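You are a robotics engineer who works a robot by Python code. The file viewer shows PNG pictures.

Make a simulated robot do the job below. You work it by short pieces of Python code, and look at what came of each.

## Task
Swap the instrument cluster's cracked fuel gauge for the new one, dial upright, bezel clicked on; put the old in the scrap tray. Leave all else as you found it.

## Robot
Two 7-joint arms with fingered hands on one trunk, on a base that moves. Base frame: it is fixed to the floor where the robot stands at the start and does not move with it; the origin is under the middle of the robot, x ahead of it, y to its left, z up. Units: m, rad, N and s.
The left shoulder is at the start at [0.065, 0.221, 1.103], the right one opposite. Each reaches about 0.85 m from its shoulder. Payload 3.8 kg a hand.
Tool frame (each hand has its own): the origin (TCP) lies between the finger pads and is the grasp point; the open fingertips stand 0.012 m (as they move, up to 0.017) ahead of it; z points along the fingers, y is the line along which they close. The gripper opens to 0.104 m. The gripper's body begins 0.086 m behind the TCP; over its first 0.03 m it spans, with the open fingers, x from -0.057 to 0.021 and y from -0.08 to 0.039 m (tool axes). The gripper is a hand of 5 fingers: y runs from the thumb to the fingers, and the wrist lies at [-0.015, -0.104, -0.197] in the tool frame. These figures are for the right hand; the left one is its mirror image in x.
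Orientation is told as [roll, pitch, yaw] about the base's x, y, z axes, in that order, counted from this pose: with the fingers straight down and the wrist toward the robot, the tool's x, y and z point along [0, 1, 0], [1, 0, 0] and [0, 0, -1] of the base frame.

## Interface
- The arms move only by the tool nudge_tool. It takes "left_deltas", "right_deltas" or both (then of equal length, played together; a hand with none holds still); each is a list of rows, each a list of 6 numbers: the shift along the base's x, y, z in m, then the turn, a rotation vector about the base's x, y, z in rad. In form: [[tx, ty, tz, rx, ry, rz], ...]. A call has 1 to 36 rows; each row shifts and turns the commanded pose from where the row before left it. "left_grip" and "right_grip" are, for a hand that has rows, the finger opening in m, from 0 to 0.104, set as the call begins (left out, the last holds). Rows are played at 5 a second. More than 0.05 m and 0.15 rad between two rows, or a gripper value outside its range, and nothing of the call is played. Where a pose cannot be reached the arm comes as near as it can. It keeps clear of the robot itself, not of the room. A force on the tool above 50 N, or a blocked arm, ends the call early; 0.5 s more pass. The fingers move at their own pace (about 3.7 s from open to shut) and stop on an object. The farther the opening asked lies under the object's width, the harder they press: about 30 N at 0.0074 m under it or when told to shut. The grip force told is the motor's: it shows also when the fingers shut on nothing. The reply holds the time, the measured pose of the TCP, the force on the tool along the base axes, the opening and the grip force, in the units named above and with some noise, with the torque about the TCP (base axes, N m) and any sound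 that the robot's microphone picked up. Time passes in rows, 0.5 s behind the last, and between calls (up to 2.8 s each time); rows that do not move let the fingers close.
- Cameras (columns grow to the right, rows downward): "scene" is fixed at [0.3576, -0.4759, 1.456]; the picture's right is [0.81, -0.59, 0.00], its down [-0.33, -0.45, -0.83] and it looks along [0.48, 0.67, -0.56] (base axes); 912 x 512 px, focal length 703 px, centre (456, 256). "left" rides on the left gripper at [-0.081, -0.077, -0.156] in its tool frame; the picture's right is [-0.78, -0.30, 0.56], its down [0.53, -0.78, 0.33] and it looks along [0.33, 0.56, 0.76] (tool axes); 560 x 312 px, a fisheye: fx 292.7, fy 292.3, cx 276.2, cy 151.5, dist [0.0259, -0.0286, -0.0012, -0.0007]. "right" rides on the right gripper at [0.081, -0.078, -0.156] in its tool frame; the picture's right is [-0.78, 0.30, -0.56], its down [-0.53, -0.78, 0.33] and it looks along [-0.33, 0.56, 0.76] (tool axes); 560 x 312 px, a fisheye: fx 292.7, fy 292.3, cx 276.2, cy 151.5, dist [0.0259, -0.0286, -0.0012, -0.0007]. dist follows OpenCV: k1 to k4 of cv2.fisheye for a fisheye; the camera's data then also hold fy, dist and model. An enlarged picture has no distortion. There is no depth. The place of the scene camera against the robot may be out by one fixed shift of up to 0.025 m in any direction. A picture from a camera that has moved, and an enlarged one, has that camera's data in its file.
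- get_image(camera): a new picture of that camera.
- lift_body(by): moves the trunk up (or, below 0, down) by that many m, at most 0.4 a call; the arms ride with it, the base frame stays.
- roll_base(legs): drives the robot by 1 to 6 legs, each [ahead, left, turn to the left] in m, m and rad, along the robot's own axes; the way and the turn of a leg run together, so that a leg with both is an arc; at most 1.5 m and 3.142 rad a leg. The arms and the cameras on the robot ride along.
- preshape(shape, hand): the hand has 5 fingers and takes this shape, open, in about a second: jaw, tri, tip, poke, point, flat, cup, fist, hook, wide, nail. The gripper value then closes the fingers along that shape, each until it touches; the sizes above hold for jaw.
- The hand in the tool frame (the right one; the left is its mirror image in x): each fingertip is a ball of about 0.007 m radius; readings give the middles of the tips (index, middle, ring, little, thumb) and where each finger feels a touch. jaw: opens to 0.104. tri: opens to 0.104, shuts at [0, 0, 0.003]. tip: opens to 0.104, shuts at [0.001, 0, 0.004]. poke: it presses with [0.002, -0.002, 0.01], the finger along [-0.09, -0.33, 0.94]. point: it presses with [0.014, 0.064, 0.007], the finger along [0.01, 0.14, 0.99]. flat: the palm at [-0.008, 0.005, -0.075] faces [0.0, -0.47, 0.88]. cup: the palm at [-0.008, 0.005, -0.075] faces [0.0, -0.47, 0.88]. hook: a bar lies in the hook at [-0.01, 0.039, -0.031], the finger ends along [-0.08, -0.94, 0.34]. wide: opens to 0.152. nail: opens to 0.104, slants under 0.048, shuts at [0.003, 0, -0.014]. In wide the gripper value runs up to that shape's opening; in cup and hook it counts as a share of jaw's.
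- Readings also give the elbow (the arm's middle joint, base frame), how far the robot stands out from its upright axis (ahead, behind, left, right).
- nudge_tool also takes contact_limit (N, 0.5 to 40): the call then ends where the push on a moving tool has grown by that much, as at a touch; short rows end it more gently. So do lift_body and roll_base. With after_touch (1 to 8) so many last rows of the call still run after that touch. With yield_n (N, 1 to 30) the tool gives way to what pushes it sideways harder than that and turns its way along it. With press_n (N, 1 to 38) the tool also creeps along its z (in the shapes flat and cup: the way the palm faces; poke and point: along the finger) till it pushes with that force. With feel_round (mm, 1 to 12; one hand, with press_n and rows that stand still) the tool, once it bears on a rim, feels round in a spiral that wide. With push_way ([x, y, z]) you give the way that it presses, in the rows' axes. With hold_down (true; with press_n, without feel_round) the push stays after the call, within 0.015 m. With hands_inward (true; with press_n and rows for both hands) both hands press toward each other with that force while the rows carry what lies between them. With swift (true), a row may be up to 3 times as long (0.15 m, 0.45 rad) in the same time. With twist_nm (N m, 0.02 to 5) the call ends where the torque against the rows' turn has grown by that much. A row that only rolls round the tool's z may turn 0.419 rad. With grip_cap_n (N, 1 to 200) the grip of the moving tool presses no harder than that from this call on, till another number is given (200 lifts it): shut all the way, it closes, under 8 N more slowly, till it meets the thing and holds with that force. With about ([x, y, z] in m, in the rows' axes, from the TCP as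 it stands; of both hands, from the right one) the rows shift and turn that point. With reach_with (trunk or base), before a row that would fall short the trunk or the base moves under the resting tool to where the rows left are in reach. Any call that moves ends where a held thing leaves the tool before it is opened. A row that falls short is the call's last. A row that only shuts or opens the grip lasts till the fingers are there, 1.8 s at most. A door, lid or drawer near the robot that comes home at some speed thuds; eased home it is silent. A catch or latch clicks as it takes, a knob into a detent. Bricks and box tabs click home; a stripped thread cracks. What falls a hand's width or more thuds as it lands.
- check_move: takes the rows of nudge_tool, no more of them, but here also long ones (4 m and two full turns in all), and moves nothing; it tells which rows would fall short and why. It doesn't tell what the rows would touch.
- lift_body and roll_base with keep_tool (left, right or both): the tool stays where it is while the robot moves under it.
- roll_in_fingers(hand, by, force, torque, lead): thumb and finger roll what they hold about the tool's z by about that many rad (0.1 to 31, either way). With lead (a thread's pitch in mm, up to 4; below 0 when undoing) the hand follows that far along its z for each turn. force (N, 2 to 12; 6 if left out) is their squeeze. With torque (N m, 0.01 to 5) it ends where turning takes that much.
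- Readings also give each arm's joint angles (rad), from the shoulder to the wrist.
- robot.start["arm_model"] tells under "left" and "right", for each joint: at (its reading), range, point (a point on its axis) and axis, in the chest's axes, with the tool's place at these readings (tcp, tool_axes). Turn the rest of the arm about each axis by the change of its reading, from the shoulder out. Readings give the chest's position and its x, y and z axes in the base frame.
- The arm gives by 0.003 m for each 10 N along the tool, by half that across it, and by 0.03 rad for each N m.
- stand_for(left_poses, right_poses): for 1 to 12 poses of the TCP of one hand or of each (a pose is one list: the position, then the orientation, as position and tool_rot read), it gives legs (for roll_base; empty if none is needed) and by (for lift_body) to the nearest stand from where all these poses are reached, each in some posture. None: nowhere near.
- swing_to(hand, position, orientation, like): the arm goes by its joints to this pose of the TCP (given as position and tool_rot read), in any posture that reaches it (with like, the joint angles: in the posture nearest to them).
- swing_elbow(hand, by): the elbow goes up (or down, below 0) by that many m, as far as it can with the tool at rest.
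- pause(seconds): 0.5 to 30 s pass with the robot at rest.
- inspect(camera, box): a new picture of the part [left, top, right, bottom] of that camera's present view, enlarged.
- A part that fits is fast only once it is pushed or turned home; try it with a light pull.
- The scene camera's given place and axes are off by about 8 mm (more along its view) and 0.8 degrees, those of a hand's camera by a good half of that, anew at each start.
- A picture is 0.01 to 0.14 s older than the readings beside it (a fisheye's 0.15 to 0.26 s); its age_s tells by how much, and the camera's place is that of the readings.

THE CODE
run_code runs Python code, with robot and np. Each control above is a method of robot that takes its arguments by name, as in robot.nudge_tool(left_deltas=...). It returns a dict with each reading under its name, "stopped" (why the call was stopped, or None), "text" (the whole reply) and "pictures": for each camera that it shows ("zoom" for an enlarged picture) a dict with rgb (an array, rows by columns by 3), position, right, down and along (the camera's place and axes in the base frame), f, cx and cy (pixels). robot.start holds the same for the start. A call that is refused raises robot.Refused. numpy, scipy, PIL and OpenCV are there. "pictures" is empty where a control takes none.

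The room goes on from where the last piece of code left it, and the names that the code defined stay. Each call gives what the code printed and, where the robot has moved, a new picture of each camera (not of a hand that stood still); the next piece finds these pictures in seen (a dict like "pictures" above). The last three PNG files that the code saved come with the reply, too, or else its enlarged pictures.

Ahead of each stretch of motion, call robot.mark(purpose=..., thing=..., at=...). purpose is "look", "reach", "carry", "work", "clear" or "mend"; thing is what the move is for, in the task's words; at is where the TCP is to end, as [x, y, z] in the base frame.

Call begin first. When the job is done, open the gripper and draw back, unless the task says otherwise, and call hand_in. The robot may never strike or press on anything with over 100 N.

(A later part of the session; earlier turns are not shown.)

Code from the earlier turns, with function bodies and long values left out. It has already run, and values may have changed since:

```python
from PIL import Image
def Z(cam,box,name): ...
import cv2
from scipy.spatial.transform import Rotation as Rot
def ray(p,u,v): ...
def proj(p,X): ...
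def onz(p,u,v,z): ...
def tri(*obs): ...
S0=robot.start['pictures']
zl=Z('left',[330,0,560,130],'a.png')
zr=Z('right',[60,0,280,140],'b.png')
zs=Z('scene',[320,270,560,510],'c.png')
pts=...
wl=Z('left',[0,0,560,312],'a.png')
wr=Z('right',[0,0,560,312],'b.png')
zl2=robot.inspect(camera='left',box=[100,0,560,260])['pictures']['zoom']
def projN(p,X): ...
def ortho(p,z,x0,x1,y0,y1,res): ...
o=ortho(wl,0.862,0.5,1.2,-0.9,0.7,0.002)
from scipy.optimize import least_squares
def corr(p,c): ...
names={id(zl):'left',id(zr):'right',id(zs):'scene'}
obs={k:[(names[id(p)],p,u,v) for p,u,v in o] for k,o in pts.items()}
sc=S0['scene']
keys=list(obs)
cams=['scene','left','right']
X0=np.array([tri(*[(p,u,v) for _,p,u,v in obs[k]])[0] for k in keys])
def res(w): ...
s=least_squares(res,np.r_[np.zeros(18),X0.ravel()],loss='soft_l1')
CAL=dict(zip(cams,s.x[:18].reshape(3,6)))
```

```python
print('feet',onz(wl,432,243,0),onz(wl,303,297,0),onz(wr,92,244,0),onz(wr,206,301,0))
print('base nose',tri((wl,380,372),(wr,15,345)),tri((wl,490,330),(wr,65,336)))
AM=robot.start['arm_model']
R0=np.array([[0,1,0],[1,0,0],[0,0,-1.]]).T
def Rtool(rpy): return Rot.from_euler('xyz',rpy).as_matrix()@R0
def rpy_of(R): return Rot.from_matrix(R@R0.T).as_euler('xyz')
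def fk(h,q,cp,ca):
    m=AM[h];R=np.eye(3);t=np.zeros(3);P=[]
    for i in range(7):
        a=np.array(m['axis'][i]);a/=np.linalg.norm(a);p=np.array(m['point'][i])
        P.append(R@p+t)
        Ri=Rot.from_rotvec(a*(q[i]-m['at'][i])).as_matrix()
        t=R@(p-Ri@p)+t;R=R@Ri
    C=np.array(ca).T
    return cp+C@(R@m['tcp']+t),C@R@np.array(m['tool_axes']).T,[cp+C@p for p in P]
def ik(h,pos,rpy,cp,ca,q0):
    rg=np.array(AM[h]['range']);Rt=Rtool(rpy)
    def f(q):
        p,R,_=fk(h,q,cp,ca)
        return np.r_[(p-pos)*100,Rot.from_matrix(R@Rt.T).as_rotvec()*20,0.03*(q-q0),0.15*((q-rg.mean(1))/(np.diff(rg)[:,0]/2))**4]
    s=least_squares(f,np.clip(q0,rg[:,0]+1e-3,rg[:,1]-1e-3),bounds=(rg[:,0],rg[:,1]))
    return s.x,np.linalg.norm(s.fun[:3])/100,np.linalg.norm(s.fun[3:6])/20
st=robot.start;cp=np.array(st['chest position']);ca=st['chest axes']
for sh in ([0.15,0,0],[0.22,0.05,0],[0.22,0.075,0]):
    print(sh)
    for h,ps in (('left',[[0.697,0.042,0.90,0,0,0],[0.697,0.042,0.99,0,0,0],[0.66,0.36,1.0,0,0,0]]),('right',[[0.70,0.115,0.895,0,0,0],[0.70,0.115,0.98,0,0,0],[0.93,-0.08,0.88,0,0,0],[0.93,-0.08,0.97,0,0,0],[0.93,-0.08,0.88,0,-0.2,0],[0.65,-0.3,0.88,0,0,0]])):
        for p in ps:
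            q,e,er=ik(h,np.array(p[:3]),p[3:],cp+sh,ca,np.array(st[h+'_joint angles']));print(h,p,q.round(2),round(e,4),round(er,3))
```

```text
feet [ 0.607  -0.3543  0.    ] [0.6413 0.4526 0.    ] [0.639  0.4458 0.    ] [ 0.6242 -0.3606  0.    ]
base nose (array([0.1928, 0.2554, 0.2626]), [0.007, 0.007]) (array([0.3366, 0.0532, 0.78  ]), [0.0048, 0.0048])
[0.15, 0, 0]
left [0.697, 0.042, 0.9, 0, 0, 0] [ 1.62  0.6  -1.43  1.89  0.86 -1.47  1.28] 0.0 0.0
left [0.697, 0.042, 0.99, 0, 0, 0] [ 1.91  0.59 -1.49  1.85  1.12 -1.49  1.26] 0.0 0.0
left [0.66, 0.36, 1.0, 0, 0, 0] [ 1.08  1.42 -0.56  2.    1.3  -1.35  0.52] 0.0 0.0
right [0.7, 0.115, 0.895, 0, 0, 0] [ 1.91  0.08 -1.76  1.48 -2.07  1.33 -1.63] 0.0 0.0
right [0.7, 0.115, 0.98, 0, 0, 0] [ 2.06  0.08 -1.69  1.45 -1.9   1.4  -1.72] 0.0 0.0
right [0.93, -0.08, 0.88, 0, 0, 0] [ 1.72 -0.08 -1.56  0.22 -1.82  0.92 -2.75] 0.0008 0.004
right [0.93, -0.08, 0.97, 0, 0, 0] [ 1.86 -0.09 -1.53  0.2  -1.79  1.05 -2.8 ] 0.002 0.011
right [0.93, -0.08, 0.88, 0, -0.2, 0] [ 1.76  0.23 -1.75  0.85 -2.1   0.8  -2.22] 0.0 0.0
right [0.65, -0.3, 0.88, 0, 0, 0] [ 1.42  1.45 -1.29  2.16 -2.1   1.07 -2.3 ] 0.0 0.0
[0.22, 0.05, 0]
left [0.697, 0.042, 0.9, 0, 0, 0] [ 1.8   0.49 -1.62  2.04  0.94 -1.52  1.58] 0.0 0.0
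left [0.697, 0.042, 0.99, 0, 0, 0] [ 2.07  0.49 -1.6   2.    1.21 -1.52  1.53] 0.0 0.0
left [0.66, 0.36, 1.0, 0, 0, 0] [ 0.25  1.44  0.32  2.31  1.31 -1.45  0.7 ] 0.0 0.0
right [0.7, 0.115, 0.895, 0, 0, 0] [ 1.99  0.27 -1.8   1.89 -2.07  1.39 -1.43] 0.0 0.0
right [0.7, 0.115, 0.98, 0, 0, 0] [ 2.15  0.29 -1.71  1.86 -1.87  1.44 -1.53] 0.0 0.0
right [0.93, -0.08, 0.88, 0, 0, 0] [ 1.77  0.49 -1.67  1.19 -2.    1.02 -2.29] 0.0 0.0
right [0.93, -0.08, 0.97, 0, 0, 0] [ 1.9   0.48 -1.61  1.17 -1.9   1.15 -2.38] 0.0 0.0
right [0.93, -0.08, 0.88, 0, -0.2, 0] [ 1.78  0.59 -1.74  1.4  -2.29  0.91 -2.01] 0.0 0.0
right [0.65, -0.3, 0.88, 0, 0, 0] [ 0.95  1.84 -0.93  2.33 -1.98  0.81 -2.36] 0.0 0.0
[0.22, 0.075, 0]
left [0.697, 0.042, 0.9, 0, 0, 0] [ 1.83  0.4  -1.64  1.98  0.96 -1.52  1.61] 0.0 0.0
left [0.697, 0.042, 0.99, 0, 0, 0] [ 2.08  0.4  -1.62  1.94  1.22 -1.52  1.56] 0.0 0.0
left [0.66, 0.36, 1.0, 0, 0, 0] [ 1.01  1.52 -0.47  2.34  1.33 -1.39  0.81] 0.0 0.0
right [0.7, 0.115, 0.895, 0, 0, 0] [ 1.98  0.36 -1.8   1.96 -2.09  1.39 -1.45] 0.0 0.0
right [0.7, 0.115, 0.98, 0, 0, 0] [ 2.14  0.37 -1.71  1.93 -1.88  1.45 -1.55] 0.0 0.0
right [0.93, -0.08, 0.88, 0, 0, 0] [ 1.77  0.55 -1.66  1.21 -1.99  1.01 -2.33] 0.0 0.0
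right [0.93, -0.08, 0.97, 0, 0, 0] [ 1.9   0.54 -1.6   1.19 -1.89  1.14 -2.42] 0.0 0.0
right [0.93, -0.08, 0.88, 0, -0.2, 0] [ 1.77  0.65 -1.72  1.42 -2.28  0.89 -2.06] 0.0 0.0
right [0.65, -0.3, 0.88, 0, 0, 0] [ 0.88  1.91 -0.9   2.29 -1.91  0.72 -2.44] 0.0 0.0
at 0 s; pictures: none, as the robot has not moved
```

```python
last=dict(robot.start)
def show(r,hs=('left','right')):
    global last
    last.update({k:v for k,v in r.items() if k!='pictures'})
    print('t',r['time'],'stopped:',r['stopped'])
    for h in hs:
        print(h,*[f"{k}={r.get(h+'_'+k)}" for k in ('position','tool_rot','force','ft_torque','grip_width','grasp_force')])
    known=('left_','right_','time','trunk','robot x','stands','chest')
    for l in r['text'].split('\n'):
        if not l.startswith(known) or 'touch' in l or 'mean' in l: print('  >',l)
    return r
def pose(h): return np.array(last[h+'_position']),np.array(last[h+'_tool_rot'])
def path(h,wps,n=None,v=0.035,w=0.11,rnd=0.0):
    p,e=pose(h);P=[p];Rs=[Rtool(e)]
    for wp in wps:
        P.append(np.array(wp[:3],float));Rs.append(Rtool(wp[3:6]) if len(wp)>3 else Rs[-1])
    from scipy.spatial.transform import Slerp
    P=np.array(P);RR=Rot.from_matrix(np.array(Rs))
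    L=[max(np.linalg.norm(P[i+1]-P[i])/v,(RR[i+1]*RR[i].inv()).magnitude()/w,1e-6) for i in range(len(P)-1)]
    T=np.r_[0,np.cumsum(L)]
    if n is None: n=int(np.ceil(T[-1]))+2
    wt=np.ones(n)
    if n>=5: wt[[0,-1]]=0.35;wt[[1,-2]]=0.75
    ts=np.r_[0,np.cumsum(wt)]/wt.sum()*T[-1];ts[-1]=T[-1]
    Q=np.stack([np.interp(ts,T,P[:,i]) for i in range(3)],1);QR=Slerp(T,RR)(np.clip(ts,0,T[-1]))
    if rnd:
        Q[1:-1]=(1-rnd)*Q[1:-1]+rnd*0.5*(Q[:-2]+Q[2:])
    return [list(map(float,np.r_[Q[i+1]-Q[i],(QR[i+1]*QR[i].inv()).as_rotvec()])) for i in range(n)]
def go(h,wps,grip=None,n=None,v=0.035,w=0.11,rnd=0.5,**kw):
    a={h+'_deltas':path(h,wps,n,v,w,rnd)}
    if grip is not None: a[h+'_grip']=grip
    return show(robot.nudge_tool(**a,**kw),(h,))
def chk(h,wps,**kw):
    print(robot.check_move(**{h+'_deltas':path(h,wps,**kw)})['text'])
tg=[0.47,-0.31,1.04,0,0,0]
chk('right',[tg])
robot.mark(purpose='reach',thing='new fuel gauge',at=tg[:3])
r=go('right',[tg])
```

```text
every row is in reach
right fingertips at the last pose, as now bent (base frame): [[0.527, -0.304, 1.036], [0.528, -0.321, 1.035], [0.528, -0.338, 1.039], [0.526, -0.353, 1.058], [0.41, -0.31, 1.037]]
t 2.1 stopped: None
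right position=[0.4699, -0.3095, 1.0388] tool_rot=[-0.001, -0.001, 0.003] force=[-0.7, 0.5, -0.1] ft_torque=[0.01, 0.02, 0.02] grip_width=0.1037 grasp_force=0.2
  > right joints allow a turn about the tool's z of: [2.793, -0.349]
at 2 s; pictures: scene, right
```

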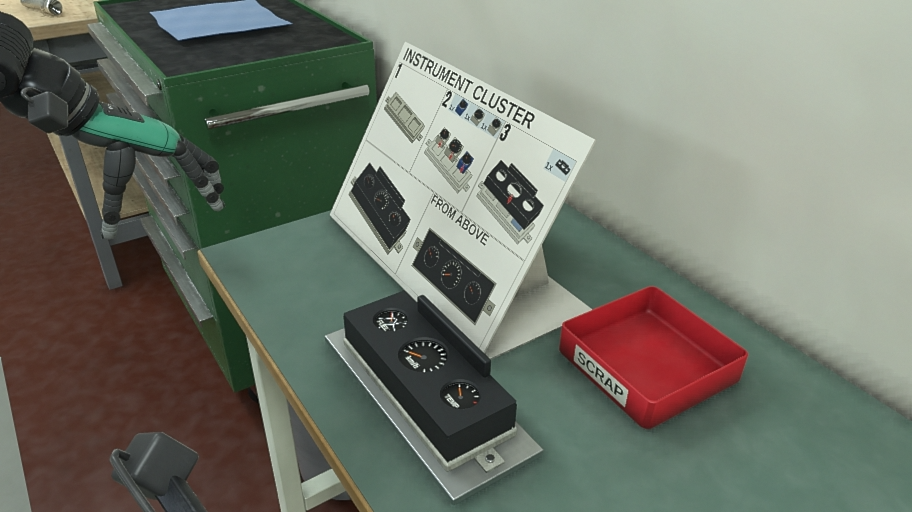

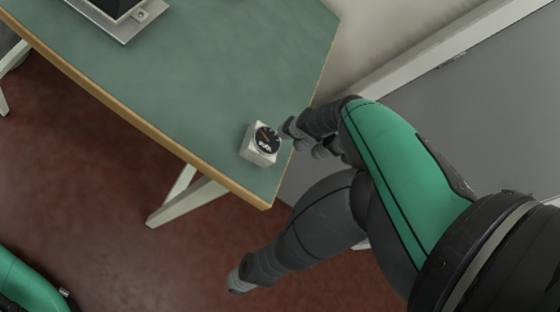

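```python
g1=Z('right',[225,105,300,180],'a.png')
c1=Z('right',[30,0,200,80],'b.png')
s1=Z('scene',[320,280,550,505],'c.png')
print(r['text'])
```

```text
a.png (560, 560, 3)
b.png (560, 560, 3)
c.png (512, 912, 3)
time: 2.1
left_position: [0.5037, 0.2839, 1.045]
left_tool_rot: [-0.001, 0.0, -0.002]
left_force: [0.0, 0.1, -0.4]
left_ft_torque: [-0.01, -0.01, 0.0]
left_grip_width: 0.1038
left_grasp_force: 0.0
left_shape: jaw
left_fingertips: [[-0.0057, 0.058, 0.0029], [0.011, 0.0597, 0.0035], [0.0277, 0.0605, 0.0002], [0.0431, 0.0576, -0.0188], [0.0001, -0.0588, 0.0022]]
left_joint angles: [1.045, 0.862, -0.215, 2.063, 0.958, -1.916, 0.538]
left_elbow: [0.2311, 0.438, 0.9975]
right_position: [0.4699, -0.3095, 1.0388]
right_tool_rot: [-0.001, -0.001, 0.003]
right_force: [-0.7, 0.5, -0.1]
right_ft_torque: [0.01, 0.02, 0.02]
right_grip_width: 0.1037
right_grasp_force: 0.2
right_shape: jaw
right_fingertips: [[0.0066, 0.0585, 0.0034], [-0.0116, 0.0591, 0.004], [-0.0279, 0.0587, 0.0], [-0.0427, 0.057, -0.0197], [-0.0004, -0.0589, 0.0019]]
right_joint angles: [1.44, 1.445, -0.799, 2.164, -1.765, 1.468, -2.457]
right_elbow: [0.1262, -0.5086, 1.106]
right joints allow a turn about the tool's z of: [2.793, -0.349]
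trunk travel left (down, up): [-0.186, 0.271]
robot x, y, heading: [0.0019, 0.0007, 0.002]
stands out: [0.58, 0.316, 0.518, 0.579]
chest position: [0.0252, 0.0009, 1.1104]
chest axes: [[0.9816, 0.0, -0.191], [0.0, 1.0, 0.0001], [0.191, -0.0001, 0.9816]]
at 2 s; pictures: a.png, b.png, c.png
```

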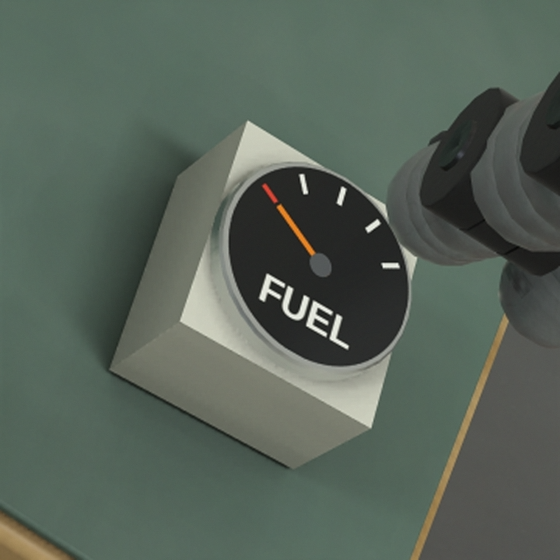

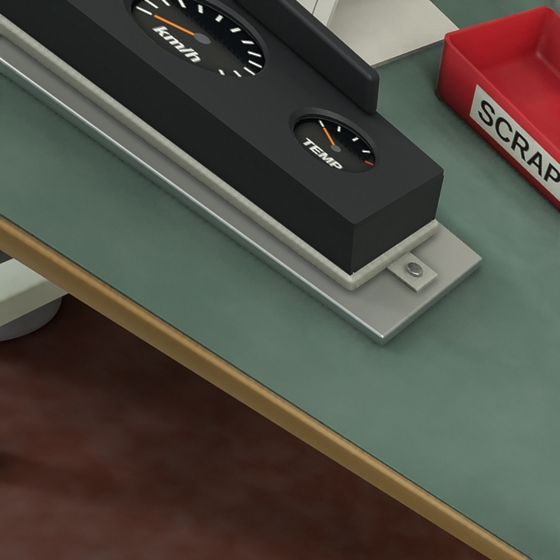

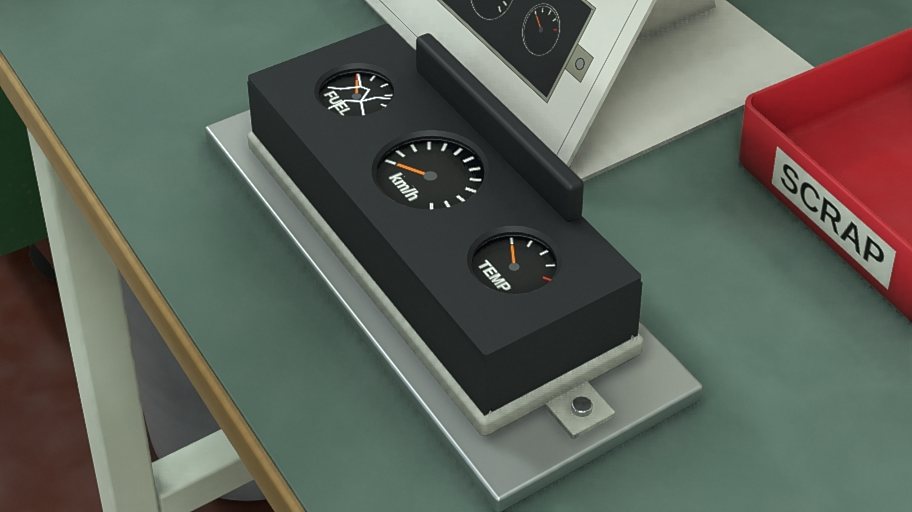

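```python
obs['bez FR top'].append(('right',c1,356,226))
obs['bez BR top'].append(('right',c1,443,168))
obs['plate FR'].append(('right',c1,382,340))
obs['speed c'].append(('right',c1,203,38))
obs['temp c'].append(('right',c1,336,147))
obs['screw R']=[('right',c1,415,268),('right',zr,478,379),('scene',s1,582,404)]
obs['plate BR']=[('right',c1,482,259),('right',zr,517,351),('scene',s1,702,387)]
obs['plate FL'].append(('scene',s1,206,127))
def bundle():
    global CAL,XP
    keys=list(obs)
    X0=np.array([tri(*[(p,u,v) for _,p,u,v in obs[k]])[0] for k in keys])
    def res(w):
        C=dict(zip(cams,w[:18].reshape(3,6)));X=w[18:].reshape(-1,3);r=[]
        for k,x in zip(keys,X):
            for c,p,u,v in obs[k]: r+=list((proj(corr(p,C[c]),x)-[u,v])/max(1.5,p['f']*0.0015))
        r+=list(C['scene']/np.array([.015,.015,.015,.008,.008,.008]))
        for c in ('left','right'): r+=list(C[c]/np.array([.003,.003,.003,.005,.005,.005]))
        zt=X[:4,2]; r+=list((zt-zt.mean())/0.0003)
        return np.array(r)
    s=least_squares(res,np.r_[np.zeros(18),X0.ravel()],loss='soft_l1')
    CAL=dict(zip(cams,s.x[:18].reshape(3,6)));print(CAL,s.cost)
    XP=dict(zip(keys,s.x[18:].reshape(-1,3)))
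    for k,x in XP.items(): print(k,x)
bundle()
S=corr(s1,CAL['scene']);G=corr(g1,CAL['right'])
def zon(p,xy,u,v):
    o,d=ray(p,u,v);t=((np.array(xy[:2])-o[:2])@d[:2])/(d[:2]@d[:2]);return o+t*d
print('plate bottom',zon(S,XP['plate BR'],702,396),'bez bottom',zon(S,XP['bez FR top'],486,416),'housing bottom',zon(S,XP['bez FR top'],486,436))
for z in (0.855,0.858,0.861):
    b=[onz(G,*q,z) for q in ((110,370),(293,469),(176,179))]
    h=zon(G,b[0],181,321)[2]
    t=[onz(G,*q,h) for q in ((181,321),(372,428),(247,120))]
    print(z,b,t,np.linalg.norm(t[1]-t[0]),np.linalg.norm(t[2]-t[0]),'c',(t[1]+t[2])/2,'yaw',np.arctan2(*(t[2]-t[0])[[1,0]]),np.arctan2(*(t[0]-t[1])[[1,0]])-np.pi/2)
```

```text
{'scene': array([ 0.007 , -0.0081,  0.018 ,  0.0024,  0.0029, -0.0118]), 'left': array([ 0.0002,  0.0009,  0.0018, -0.0041, -0.0009, -0.0011]), 'right': array([ 0.0019,  0.0006, -0.0013, -0.0047,  0.0001, -0.0007])} 13.436303132332108
bez FL top [0.659  0.1581 0.9142]
bez FR top [ 0.6527 -0.0736  0.9141]
bez BR top [ 0.7385 -0.0756  0.9143]
bez BL top [0.7458 0.1564 0.9142]
plate FR [ 0.6365 -0.1054  0.8619]
plate FL [0.6465 0.192  0.8615]
speed c [0.699  0.0409 0.9105]
temp c [ 0.6965 -0.0334  0.9103]
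visor R top [ 0.7352 -0.0283  0.9392]
visor L top [0.7396 0.1093 0.938 ]
board TR [0.9306 0.0384 1.1202]
board TL [0.9409 0.4548 1.1228]
board BL [0.7966 0.4692 0.8575]
tray FR [ 0.8651 -0.147   0.9009]
tray BR [ 1.019  -0.1603  0.8992]
tray FL [0.8795 0.005  0.9015]
screw R [ 0.6949 -0.0895  0.8695]
plate BR [ 0.7519 -0.109   0.8622]
plate bottom [ 0.7521 -0.1093  0.8554] bez bottom [ 0.6525 -0.0735  0.8749] housing bottom [ 0.6526 -0.0735  0.8612]
0.855 [array([ 0.596, -0.327,  0.855]), array([ 0.5998, -0.3705,  0.855 ]), array([ 0.6432, -0.3224,  0.855 ])] [array([ 0.596 , -0.3271,  0.8835]), array([ 0.5998, -0.3709,  0.8835]), array([ 0.6438, -0.3224,  0.8835])] 0.04395226620993523 0.048034770041007466 c [ 0.6218 -0.3466  0.8835] yaw 0.09664110039237495 0.08656473570964418
0.858 [array([ 0.5942, -0.3261,  0.858 ]), array([ 0.598 , -0.3692,  0.858 ]), array([ 0.6409, -0.3216,  0.858 ])] [array([ 0.5942, -0.3262,  0.8862]), array([ 0.5979, -0.3696,  0.8862]), array([ 0.6416, -0.3216,  0.8862])] 0.0435658996852953 0.047612515882962975 c [ 0.6198 -0.3456  0.8862] yaw 0.09664110039237574 0.08656473570964085
0.861 [array([ 0.5924, -0.3252,  0.861 ]), array([ 0.5961, -0.368 ,  0.861 ]), array([ 0.6387, -0.3208,  0.861 ])] [array([ 0.5924, -0.3253,  0.889 ]), array([ 0.5961, -0.3684,  0.889 ]), array([ 0.6393, -0.3208,  0.889 ])] 0.04317953316065545 0.04719026172491859 c [ 0.6177 -0.3446  0.889 ] yaw 0.09664110039237515 0.08656473570964507
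at 2 s; pictures: none, as the robot has not moved
```

```python
robot.mark(purpose='reach',thing='bezel',at=[0.694,0.284,1.045])
r=show(robot.roll_base(legs=[[0.19,0,0]]))
print(r['robot x, y, heading'],r['chest position'])
l2=Z('left',[330,20,560,230],'a.png')
g2=Z('right',[110,160,250,300],'b.png')
s2=Z('scene',[180,0,420,180],'c.png')
```

```text
t 4.4 stopped: None
left position=[0.696, 0.2862, 1.0472] tool_rot=[-0.001, 0.001, 0.005] force=[-0.8, -0.2, -0.9] ft_torque=[0.01, -0.01, -0.02] grip_width=0.1038 grasp_force=0.1
right position=[0.6653, -0.307, 1.0399] tool_rot=[0.0, -0.001, 0.003] force=[0.1, 0.1, 0.3] ft_torque=[0.0, -0.03, -0.03] grip_width=0.1037 grasp_force=0.0
[0.1958, 0.0006, 0.004] [0.219, 0.0014, 1.1118]
a.png (560, 560, 3)
b.png (560, 560, 3)
c.png (512, 912, 3)
at 4 s; pictures: scene, right, left, a.png, b.png, c.png
```

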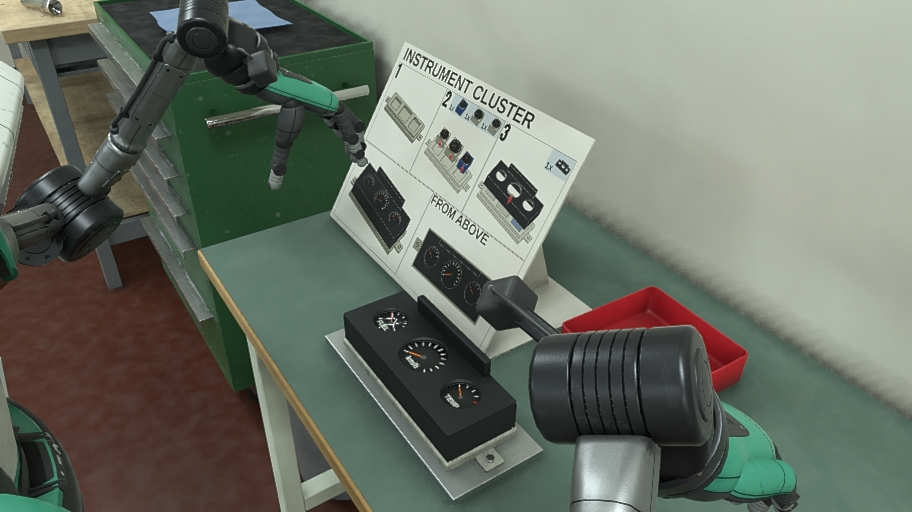

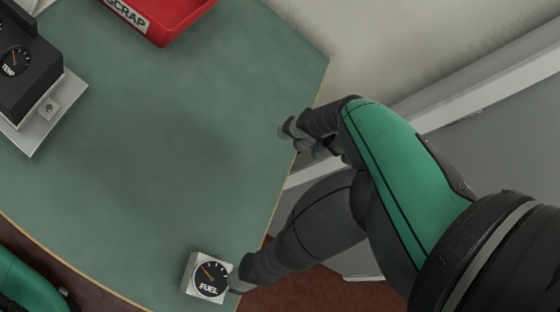

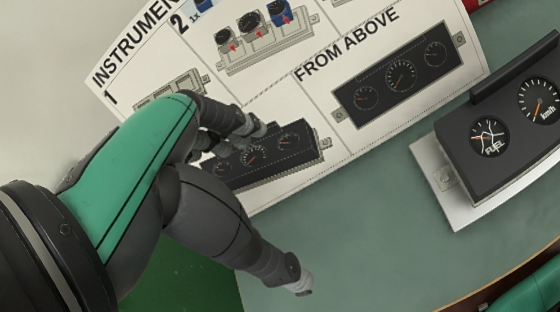

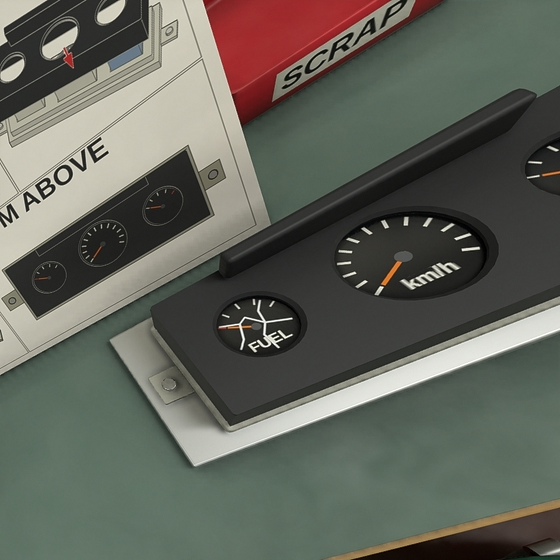

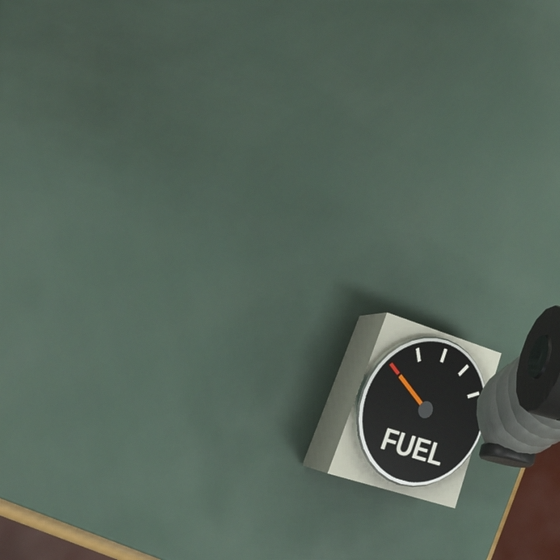

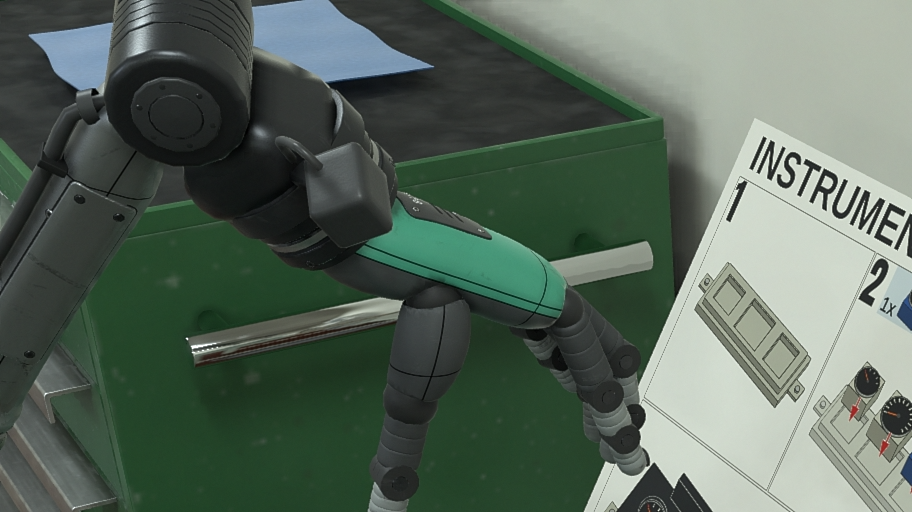

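```python
r2=Z('right',[0,40,110,170],'b.png')
obs['bez FL top'].append(('left',l2,235,417))
obs['bez BL top'].append(('left',l2,150,307))
obs['plate FL'].append(('left',l2,195,465))
obs['speed c'].append(('left',l2,403,256))
obs['fuel c']=[('left',l2,257,326),('scene',s1,357,95)]
obs['g c']=[('right',g1,320,265),('right',g2,426,409)]
obs['g FL']=[('right',g1,181,321),('right',g2,327,473)]
obs['g FR']=[('right',g1,372,428),('right',g2,456,508)]
obs['g BL']=[('right',g1,247,120),('right',g2,386,312)]
obs['g FLb']=[('right',g1,110,370),('right',g2,304,465)]
obs['g BLb']=[('right',g1,176,179),('right',g2,359,316)]
bundle()
for k in obs:
    print(k,[(c,(proj(corr(p,CAL[c]),XP[k])-[u,v]).round(1)) for c,p,u,v in obs[k]])
def tips(h):
    p,e=pose(h);return p+np.array(last[h+'_fingertips'])@Rtool(e).T
s3=robot.inspect(camera='scene',box=[250,110,390,200])['pictures']['zoom']
def over(p,cam,X,name,rad=None):
    im=p['rgb'].copy();q=corr(p,CAL[cam])
    for x in X:
        u=proj(q,x);rr=3 if rad is None else int(rad*q['f']/((x-q['position'])@q['along']))
        cv2.circle(im,(int(round(u[0])),int(round(u[1]))),rr,(255,255,0),1)
    Image.fromarray(im).save(name)
over(s3,'scene',tips('left'),'c.png',0.007)
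```

```text
b.png (560, 560, 3)
{'scene': array([ 0.0078, -0.0108,  0.0184, -0.    , -0.0011, -0.0113]), 'left': array([ 0.0008, -0.0004,  0.0032, -0.003 ,  0.0011, -0.0004]), 'right': array([ 0.0008,  0.0009, -0.004 , -0.0051,  0.0019,  0.    ])} 21.080625657070364
bez FL top [0.656  0.1581 0.9165]
bez FR top [ 0.6509 -0.0727  0.9163]
bez BR top [ 0.7363 -0.0747  0.9165]
bez BL top [0.7425 0.1558 0.9166]
plate FR [ 0.635  -0.1044  0.8637]
plate FL [0.6431 0.1909 0.8656]
speed c [0.696  0.0411 0.9128]
temp c [ 0.6946 -0.0328  0.9121]
visor R top [ 0.7329 -0.0275  0.9411]
visor L top [0.7363 0.1092 0.9409]
board TR [0.9276 0.0392 1.121 ]
board TL [0.9346 0.4504 1.1241]
board BL [0.7894 0.4622 0.8637]
tray FR [ 0.8622 -0.1459  0.9029]
tray BR [ 1.0146 -0.1591  0.9014]
tray FL [0.8758 0.0054 0.9044]
screw R [ 0.6927 -0.0888  0.8715]
plate BR [ 0.7493 -0.1084  0.8645]
fuel c [0.6974 0.1157 0.9132]
g c [ 0.6183 -0.3452  0.8912]
g FL [ 0.5922 -0.3251  0.8878]
g FR [ 0.5963 -0.3692  0.8874]
g BL [ 0.6401 -0.3208  0.8872]
g FLb [ 0.5927 -0.3256  0.8591]
g BLb [ 0.6404 -0.3212  0.8578]
bez FL top [('left', array([0., 1.])), ('right', array([-0.7,  0.1])), ('scene', array([-0.2,  0.9])), ('left', array([ 0.2, -2.9]))]
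bez FR top [('left', array([ 2. , -0.1])), ('right', array([ 1.7, -1.4])), ('scene', array([0.4, 0.6])), ('right', array([-1.1, -2.2]))]
bez BR top [('left', array([0.3, 0.6])), ('right', array([-0.5, -0.2])), ('scene', array([ 0.3, -3. ])), ('right', array([0.3, 1.6]))]
bez BL top [('left', array([-0.2,  1.2])), ('right', array([0.8, 1.1])), ('scene', array([-0. , -0.2])), ('left', array([-0.8,  0.4]))]
plate FR [('left', array([0.4, 1.2])), ('right', array([0.1, 0.6])), ('scene', array([-0. ,  0.5])), ('right', array([ 0.6, -2.4]))]
plate FL [('left', array([1.3, 1.5])), ('right', array([ 0.3, -0.5])), ('scene', array([ 0.8, -0.4])), ('left', array([-0.1,  0.3]))]
speed c [('left', array([0.2, 0.1])), ('right', array([0.9, 0.8])), ('scene', array([-0.5,  0.1])), ('right', array([-1.8,  0.3])), ('left', array([-0.6, -2.1]))]
temp c [('left', array([0.4, 0.3])), ('right', array([ 0.6, -0.9])), ('scene', array([ 0.4, -0.2])), ('right', array([-0.5,  0.5]))]
visor R top [('left', array([-1.1, -0.7])), ('right', array([0.3, 0.1])), ('scene', array([-1. ,  1.4]))]
visor L top [('left', array([0.1, 0.2])), ('right', array([-0. ,  0.6])), ('scene', array([ 0.1, -2.2]))]
board TR [('scene', array([-0.1,  0.9])), ('left', array([-0.9, -0.1])), ('right', array([ 0.7, -0.3]))]
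board TL [('scene', array([0.1, 0.3])), ('left', array([-0.6, -0.1]))]
board BL [('scene', array([0. , 0.3])), ('right', array([ 0.1, -0.3]))]
tray FR [('scene', array([ 0.4, -1. ])), ('left', array([0.8, 0.6]))]
tray BR [('scene', array([-0.3,  1.2])), ('left', array([-1. , -0.6]))]
tray FL [('scene', array([ 0.2, -3.3])), ('right', array([-0.3,  1. ]))]
screw R [('right', array([-0.6,  0.4])), ('right', array([ 0.8, -1. ])), ('scene', array([-0. ,  0.5]))]
plate BR [('right', array([-0.1, -0.6])), ('right', array([-0.3,  1.6])), ('scene', array([ 0.8, -0.4]))]
fuel c [('left', array([-0.2, -0.7])), ('scene', array([-1.5,  0.7]))]
g c [('right', array([1.1, 0.4])), ('right', array([-0.4, -0.2]))]
g FL [('right', array([-0.9, -0.4])), ('right', array([0.3, 0.1]))]
g FR [('right', array([1.6, 0.5])), ('right', array([-0.6, -0.2]))]
g BL [('right', array([-0.7, -0.3])), ('right', array([0.3, 0.1]))]
g FLb [('right', array([1.4, 0.6])), ('right', array([-0.5, -0.2]))]
g BLb [('right', array([-0.2, -0.1])), ('right', array([0.1, 0. ]))]
at 4 s; pictures: b.png, c.png
```

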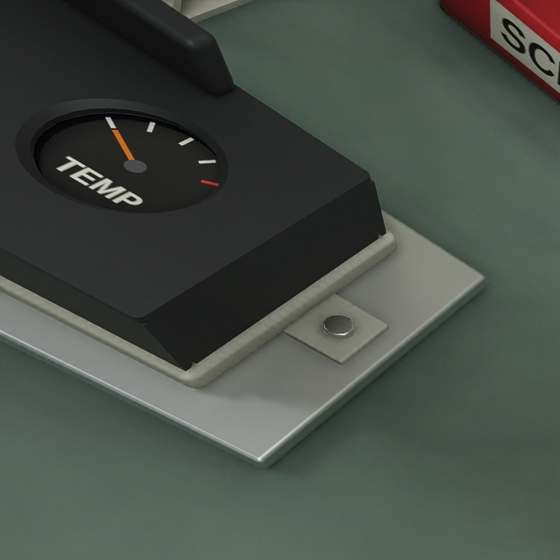

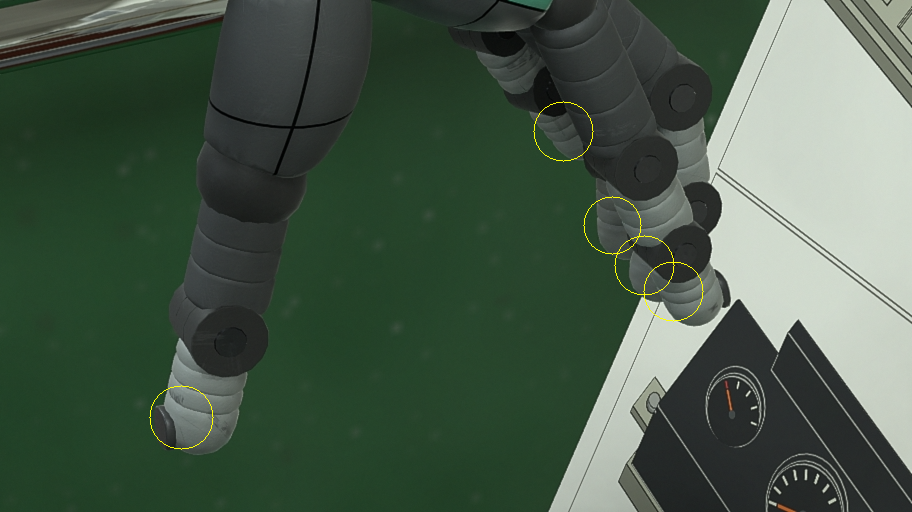

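```python
fl=robot.inspect(camera='left',box=[190,110,370,305])['pictures']['zoom']
fr=robot.inspect(camera='right',box=[180,110,360,305])['pictures']['zoom']
TL,TR=tips('left'),tips('right')
def big(name,k=2):
    im=Image.open(name);im.resize((im.width*k,im.height*k),Image.BICUBIC).save(name)
over(fl,'left',TL,'a.png',0.007);over(fr,'right',TR,'b.png',0.007);big('a.png');big('b.png')
print([proj(corr(fl,CAL['left']),x) for x in TL]);print([proj(corr(fr,CAL['right']),x) for x in TR])
```

```text
[array([221.289 ,  63.5474]), array([178.8902,  91.0338]), array([130.8398, 115.0245]), array([ 49.1887, 129.7538]), array([346.7996, 499.2832])]
[array([326.716 ,  60.3637]), array([370.5707,  92.2284]), array([416.6977, 116.9406]), array([495.6001, 126.5448]), array([206.1305, 476.1609])]
at 4 s; pictures: a.png, b.png
```

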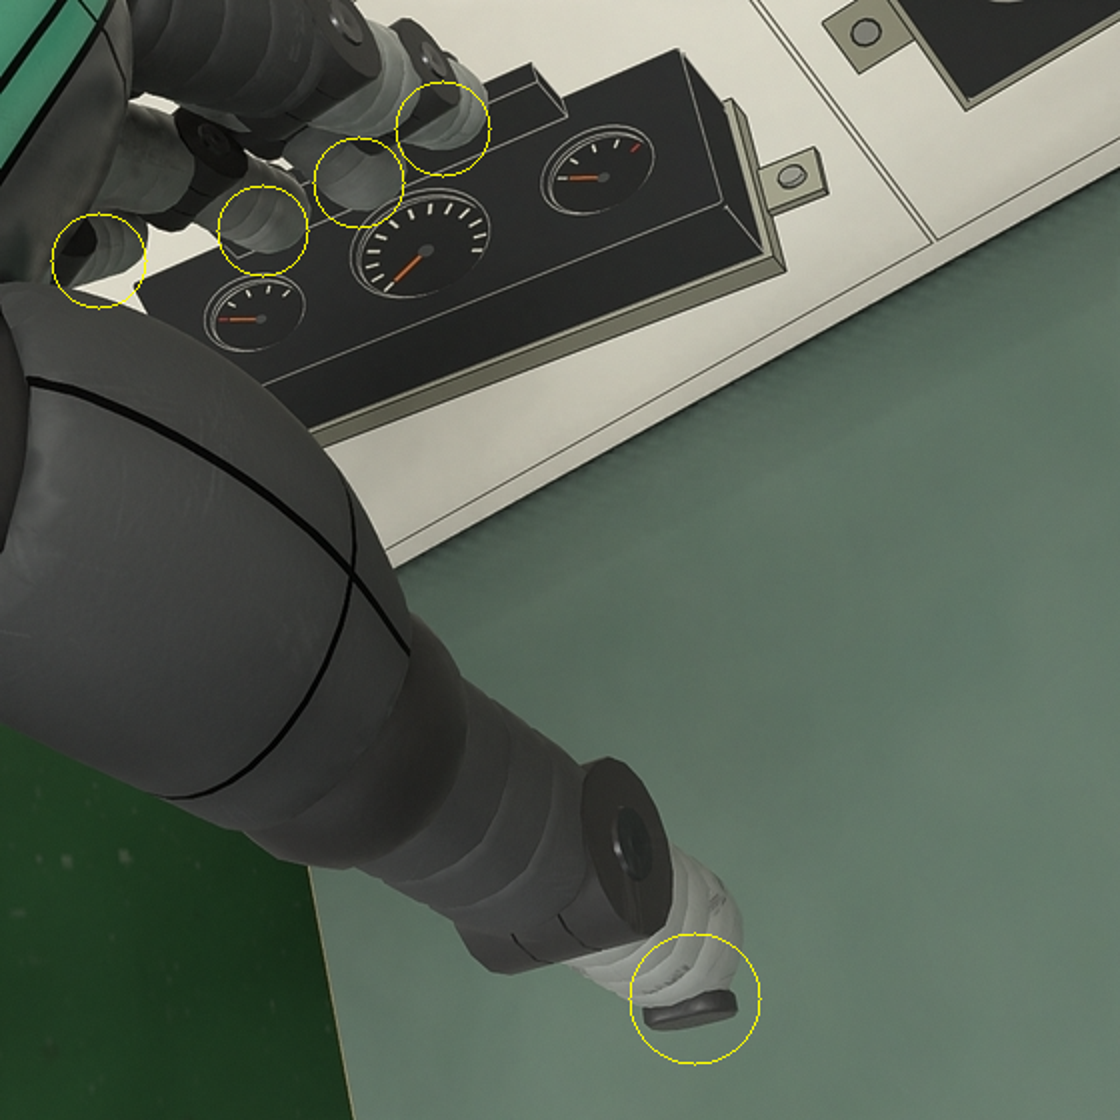

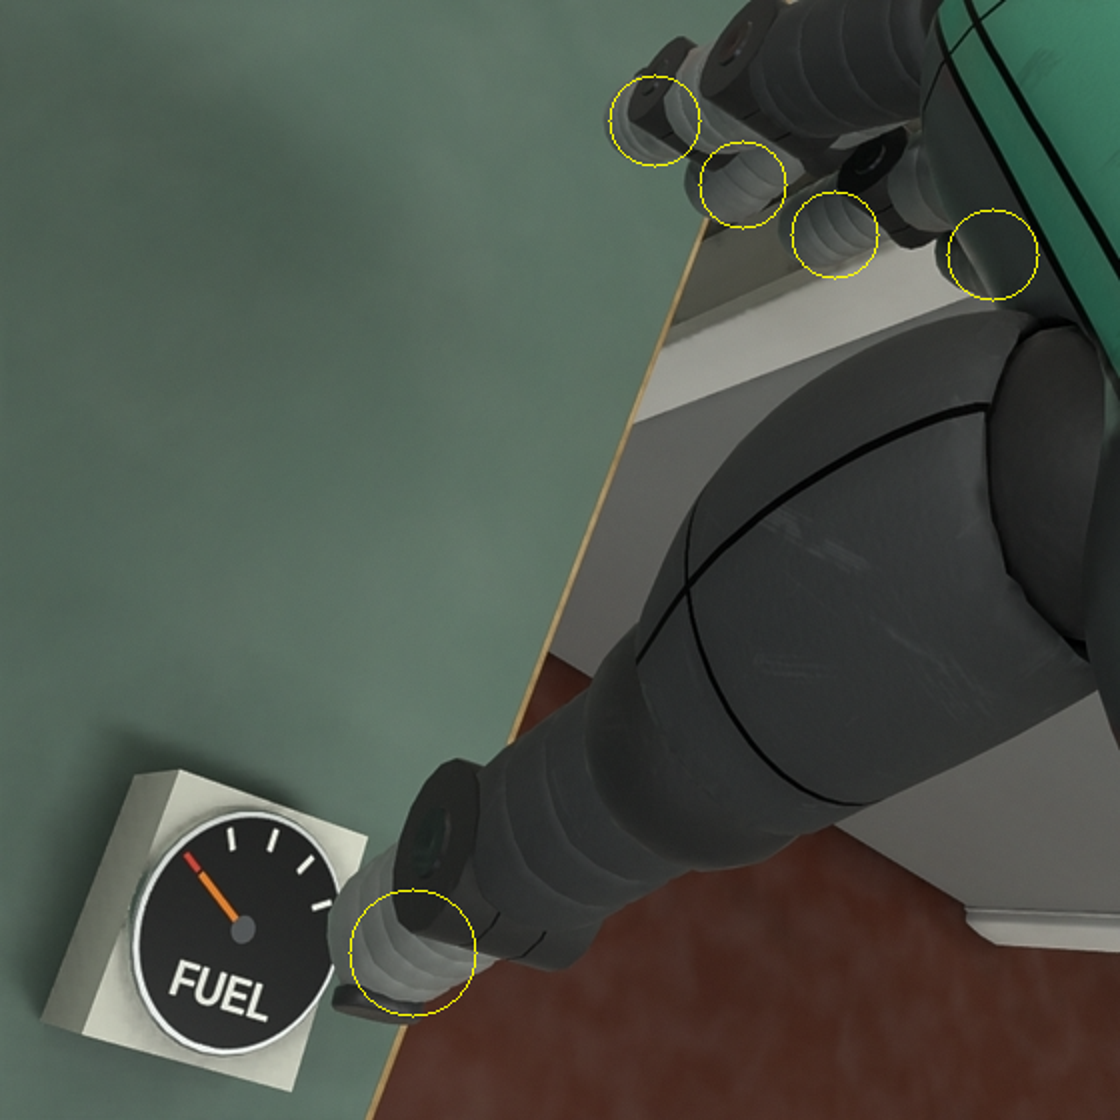

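```python
known=[('left',fl,TL[i],np.array(u)/2,s) for i,u,s in ((0,(447,105),.0008),(1,(355,168),.0008),(2,(262,207),.0008),(3,(104,240),.001),(4,(680,938),.0015))]
known+=[('right',fr,TR[i],np.array(u)/2,s) for i,u,s in ((0,(648,122),.0008),(1,(730,180),.0008),(2,(824,228),.0008),(4,(393,938),.0015))]
known+=[('scene',s3,TL[4],np.array([203,424]),.001),('scene',s3,TL[0],np.array([694,296]),.001)]
def bundle(verbose=True):
    global CAL,XP
    keys=list(obs)
    X0=np.array([tri(*[(p,u,v) for _,p,u,v in obs[k]])[0] for k in keys])
    def res(w):
        C=dict(zip(cams,w[:18].reshape(3,6)));X=w[18:].reshape(-1,3);r=[]
        for k,x in zip(keys,X):
            for c,p,u,v in obs[k]: r+=list((proj(corr(p,C[c]),x)-[u,v])/max(1.5,p['f']*0.0015))
        for c,p,x,uv,sg in known:
            r+=list((proj(corr(p,C[c]),x)-uv)/(sg*p['f']/((x-p['position'])@p['along'])))
        r+=list(C['scene']/np.array([.015,.015,.015,.01,.01,.01]))
        for c in ('left','right'): r+=list(C[c]/np.array([.003,.003,.004,.006,.006,.006]))
        zt=X[:4,2]; r+=list((zt-zt.mean())/0.0003)
        return np.array(r)
    s=least_squares(res,np.r_[np.zeros(18),X0.ravel()],loss='soft_l1')
    CAL=dict(zip(cams,s.x[:18].reshape(3,6)));print(CAL,s.cost)
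    XP=dict(zip(keys,s.x[18:].reshape(-1,3)))
    if verbose:
        for k,x in XP.items(): print(k,x)
bundle()
for c,p,x,uv,sg in known: print(c,((proj(corr(p,CAL[c]),x)-uv)/(p['f']/((x-p['position'])@p['along']))*1000).round(1))
B=np.array([XP[k] for k in list(XP)[:4]]);print('bezel',B.mean(0),(B[0]+B[3]-B[1]-B[2])/2,(B[2]+B[3]-B[0]-B[1])/2)
```

```text
{'scene': array([ 0.0058, -0.0132,  0.0151, -0.0013, -0.0029, -0.0129]), 'left': array([ 0.001 ,  0.0027, -0.0004, -0.0017,  0.0017, -0.0038]), 'right': array([ 0.0016,  0.0005, -0.0092, -0.0099,  0.002 , -0.0023])} 25.526496298346807
bez FL top [0.6519 0.1581 0.9196]
bez FR top [ 0.6473 -0.0725  0.9194]
bez BR top [ 0.7326 -0.0745  0.9196]
bez BL top [0.7381 0.1557 0.9196]
plate FR [ 0.6313 -0.1043  0.8668]
plate FL [0.6389 0.1906 0.8689]
speed c [0.6922 0.0411 0.9156]
temp c [ 0.6909 -0.0326  0.915 ]
visor R top [ 0.7292 -0.0272  0.9442]
visor L top [0.7323 0.1094 0.9438]
board TR [0.9236 0.0398 1.1237]
board TL [0.9299 0.4517 1.1262]
board BL [0.7817 0.4565 0.8695]
tray FR [ 0.8585 -0.1455  0.9063]
tray BR [ 1.0106 -0.1584  0.9051]
tray FL [0.8714 0.0055 0.9072]
screw R [ 0.6891 -0.0887  0.8744]
plate BR [ 0.7456 -0.1083  0.8675]
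fuel c [0.6933 0.1157 0.9162]
g c [ 0.6146 -0.345   0.895 ]
g FL [ 0.5884 -0.3248  0.8918]
g FR [ 0.5925 -0.369   0.8915]
g BL [ 0.6364 -0.3206  0.8907]
g FLb [ 0.5887 -0.3255  0.863 ]
g BLb [ 0.6366 -0.3212  0.8613]
left [-0.7  0.6]
left [ 0.5 -0.7]
left [0.3 0.5]
left [-0.1 -0.3]
left [0.5 1.6]
right [-0.1 -0.5]
right [0.5 0.1]
right [-0.1  0.2]
right [ 1.7 -1.5]
scene [-0.  -0.4]
scene [-0.4  0.3]
bezel [0.6925 0.0417 0.9196] [0.0051 0.2304 0.0001] [ 0.0858 -0.0022  0.0001]
at 4 s; pictures: none, as the robot has not moved
```

```python
p,e=pose('left');Rl=Rtool(e)
def ontool(pic,cam,u,v,h,x):
    p,e=pose(h);R=Rtool(e);o,d=ray(corr(pic,CAL[cam]),u,v);o=R.T@(o-p);d=R.T@d
    return o+d*(x-o[0])/d[0]
for n,uv,x in (('tip',(694,296),-.006),('dip',(688,252),-.014),('pip',(647,168),-.014),('mcp',(562,15),-.008),('thumb ip',(230,341),-.009),('thumb up',(288,100),0)):
    print(n,ontool(s3,'scene',*uv,'left',x))
# side view of the hand, in the index finger's plane
ys=np.arange(-0.1,0.1,0.00025);zs_=np.arange(-0.13,0.02,0.00025)
Y,ZZ=np.meshgrid(ys,zs_);X=np.stack([np.full_like(Y,-0.006),Y,ZZ],-1)@Rl.T+p
uv=projN(corr(s2,CAL['scene']),X).astype(np.float32);im=cv2.remap(s2['rgb'],uv[...,0],uv[...,1],cv2.INTER_CUBIC)
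im=(255*(im/255)**0.6).astype(np.uint8)
for k in range(0,800,40): im[:,k]=(im[:,k]*0.6+100)
for k in range(0,600,40): im[k]=(im[k]*0.6+100)
im[520]=(255,0,0);im[:,400]=(255,0,0)
Image.fromarray(im).save('a.png')
```

```text
tip [-0.006   0.0583  0.0026]
dip [-0.014   0.0535 -0.013 ]
pip [-0.014   0.0449 -0.0358]
mcp [-0.008   0.0306 -0.0729]
thumb ip [-0.009  -0.0535 -0.0196]
thumb up [ 0.     -0.0301 -0.0654]
at 4 s; pictures: a.png
```

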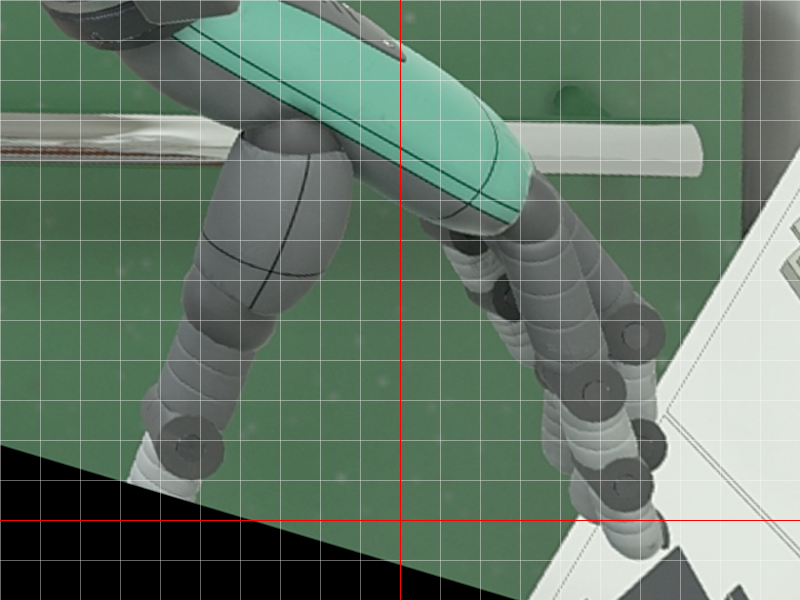

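```python
YAW=-0.024
wps=[[0.728,0.07,1.005,0,0,YAW],[0.732,0.036,0.98,0,0,YAW],[0.732,0.036,0.948,0,0,YAW]]
chk('left',wps,v=0.03)
robot.mark(purpose='reach',thing='bezel',at=[0.732,0.036,0.935])
r=go('left',wps,grip=0.04,v=0.028)
print(r['left_fingertips'])
a=Z('left',[200,80,380,260],'a.png');b=Z('scene',[380,250,520,390],'b.png')
```

```text
every row is in reach
left fingertips at the last pose, as now bent (base frame): [[0.791, 0.029, 0.945], [0.792, 0.046, 0.944], [0.794, 0.063, 0.948], [0.791, 0.078, 0.967], [0.674, 0.038, 0.945]]
t 7.5 stopped: None
left position=[0.7317, 0.0375, 0.9473] tool_rot=[0.002, -0.001, -0.019] force=[-0.5, -0.5, 0.6] ft_torque=[0.03, -0.01, -0.03] grip_width=0.0409 grasp_force=0.1
  > left joints allow a turn about the tool's z of: [2.967, -2.443]
[[-0.0058, 0.0267, 0.0037], [0.0109, 0.0268, 0.0038], [0.0269, 0.0276, -0.0003], [0.0432, 0.03, -0.0117], [-0.0002, -0.0276, 0.0032]]
a.png (560, 560, 3)
b.png (512, 912, 3)
at 7 s; pictures: scene, left, a.png, b.png
```

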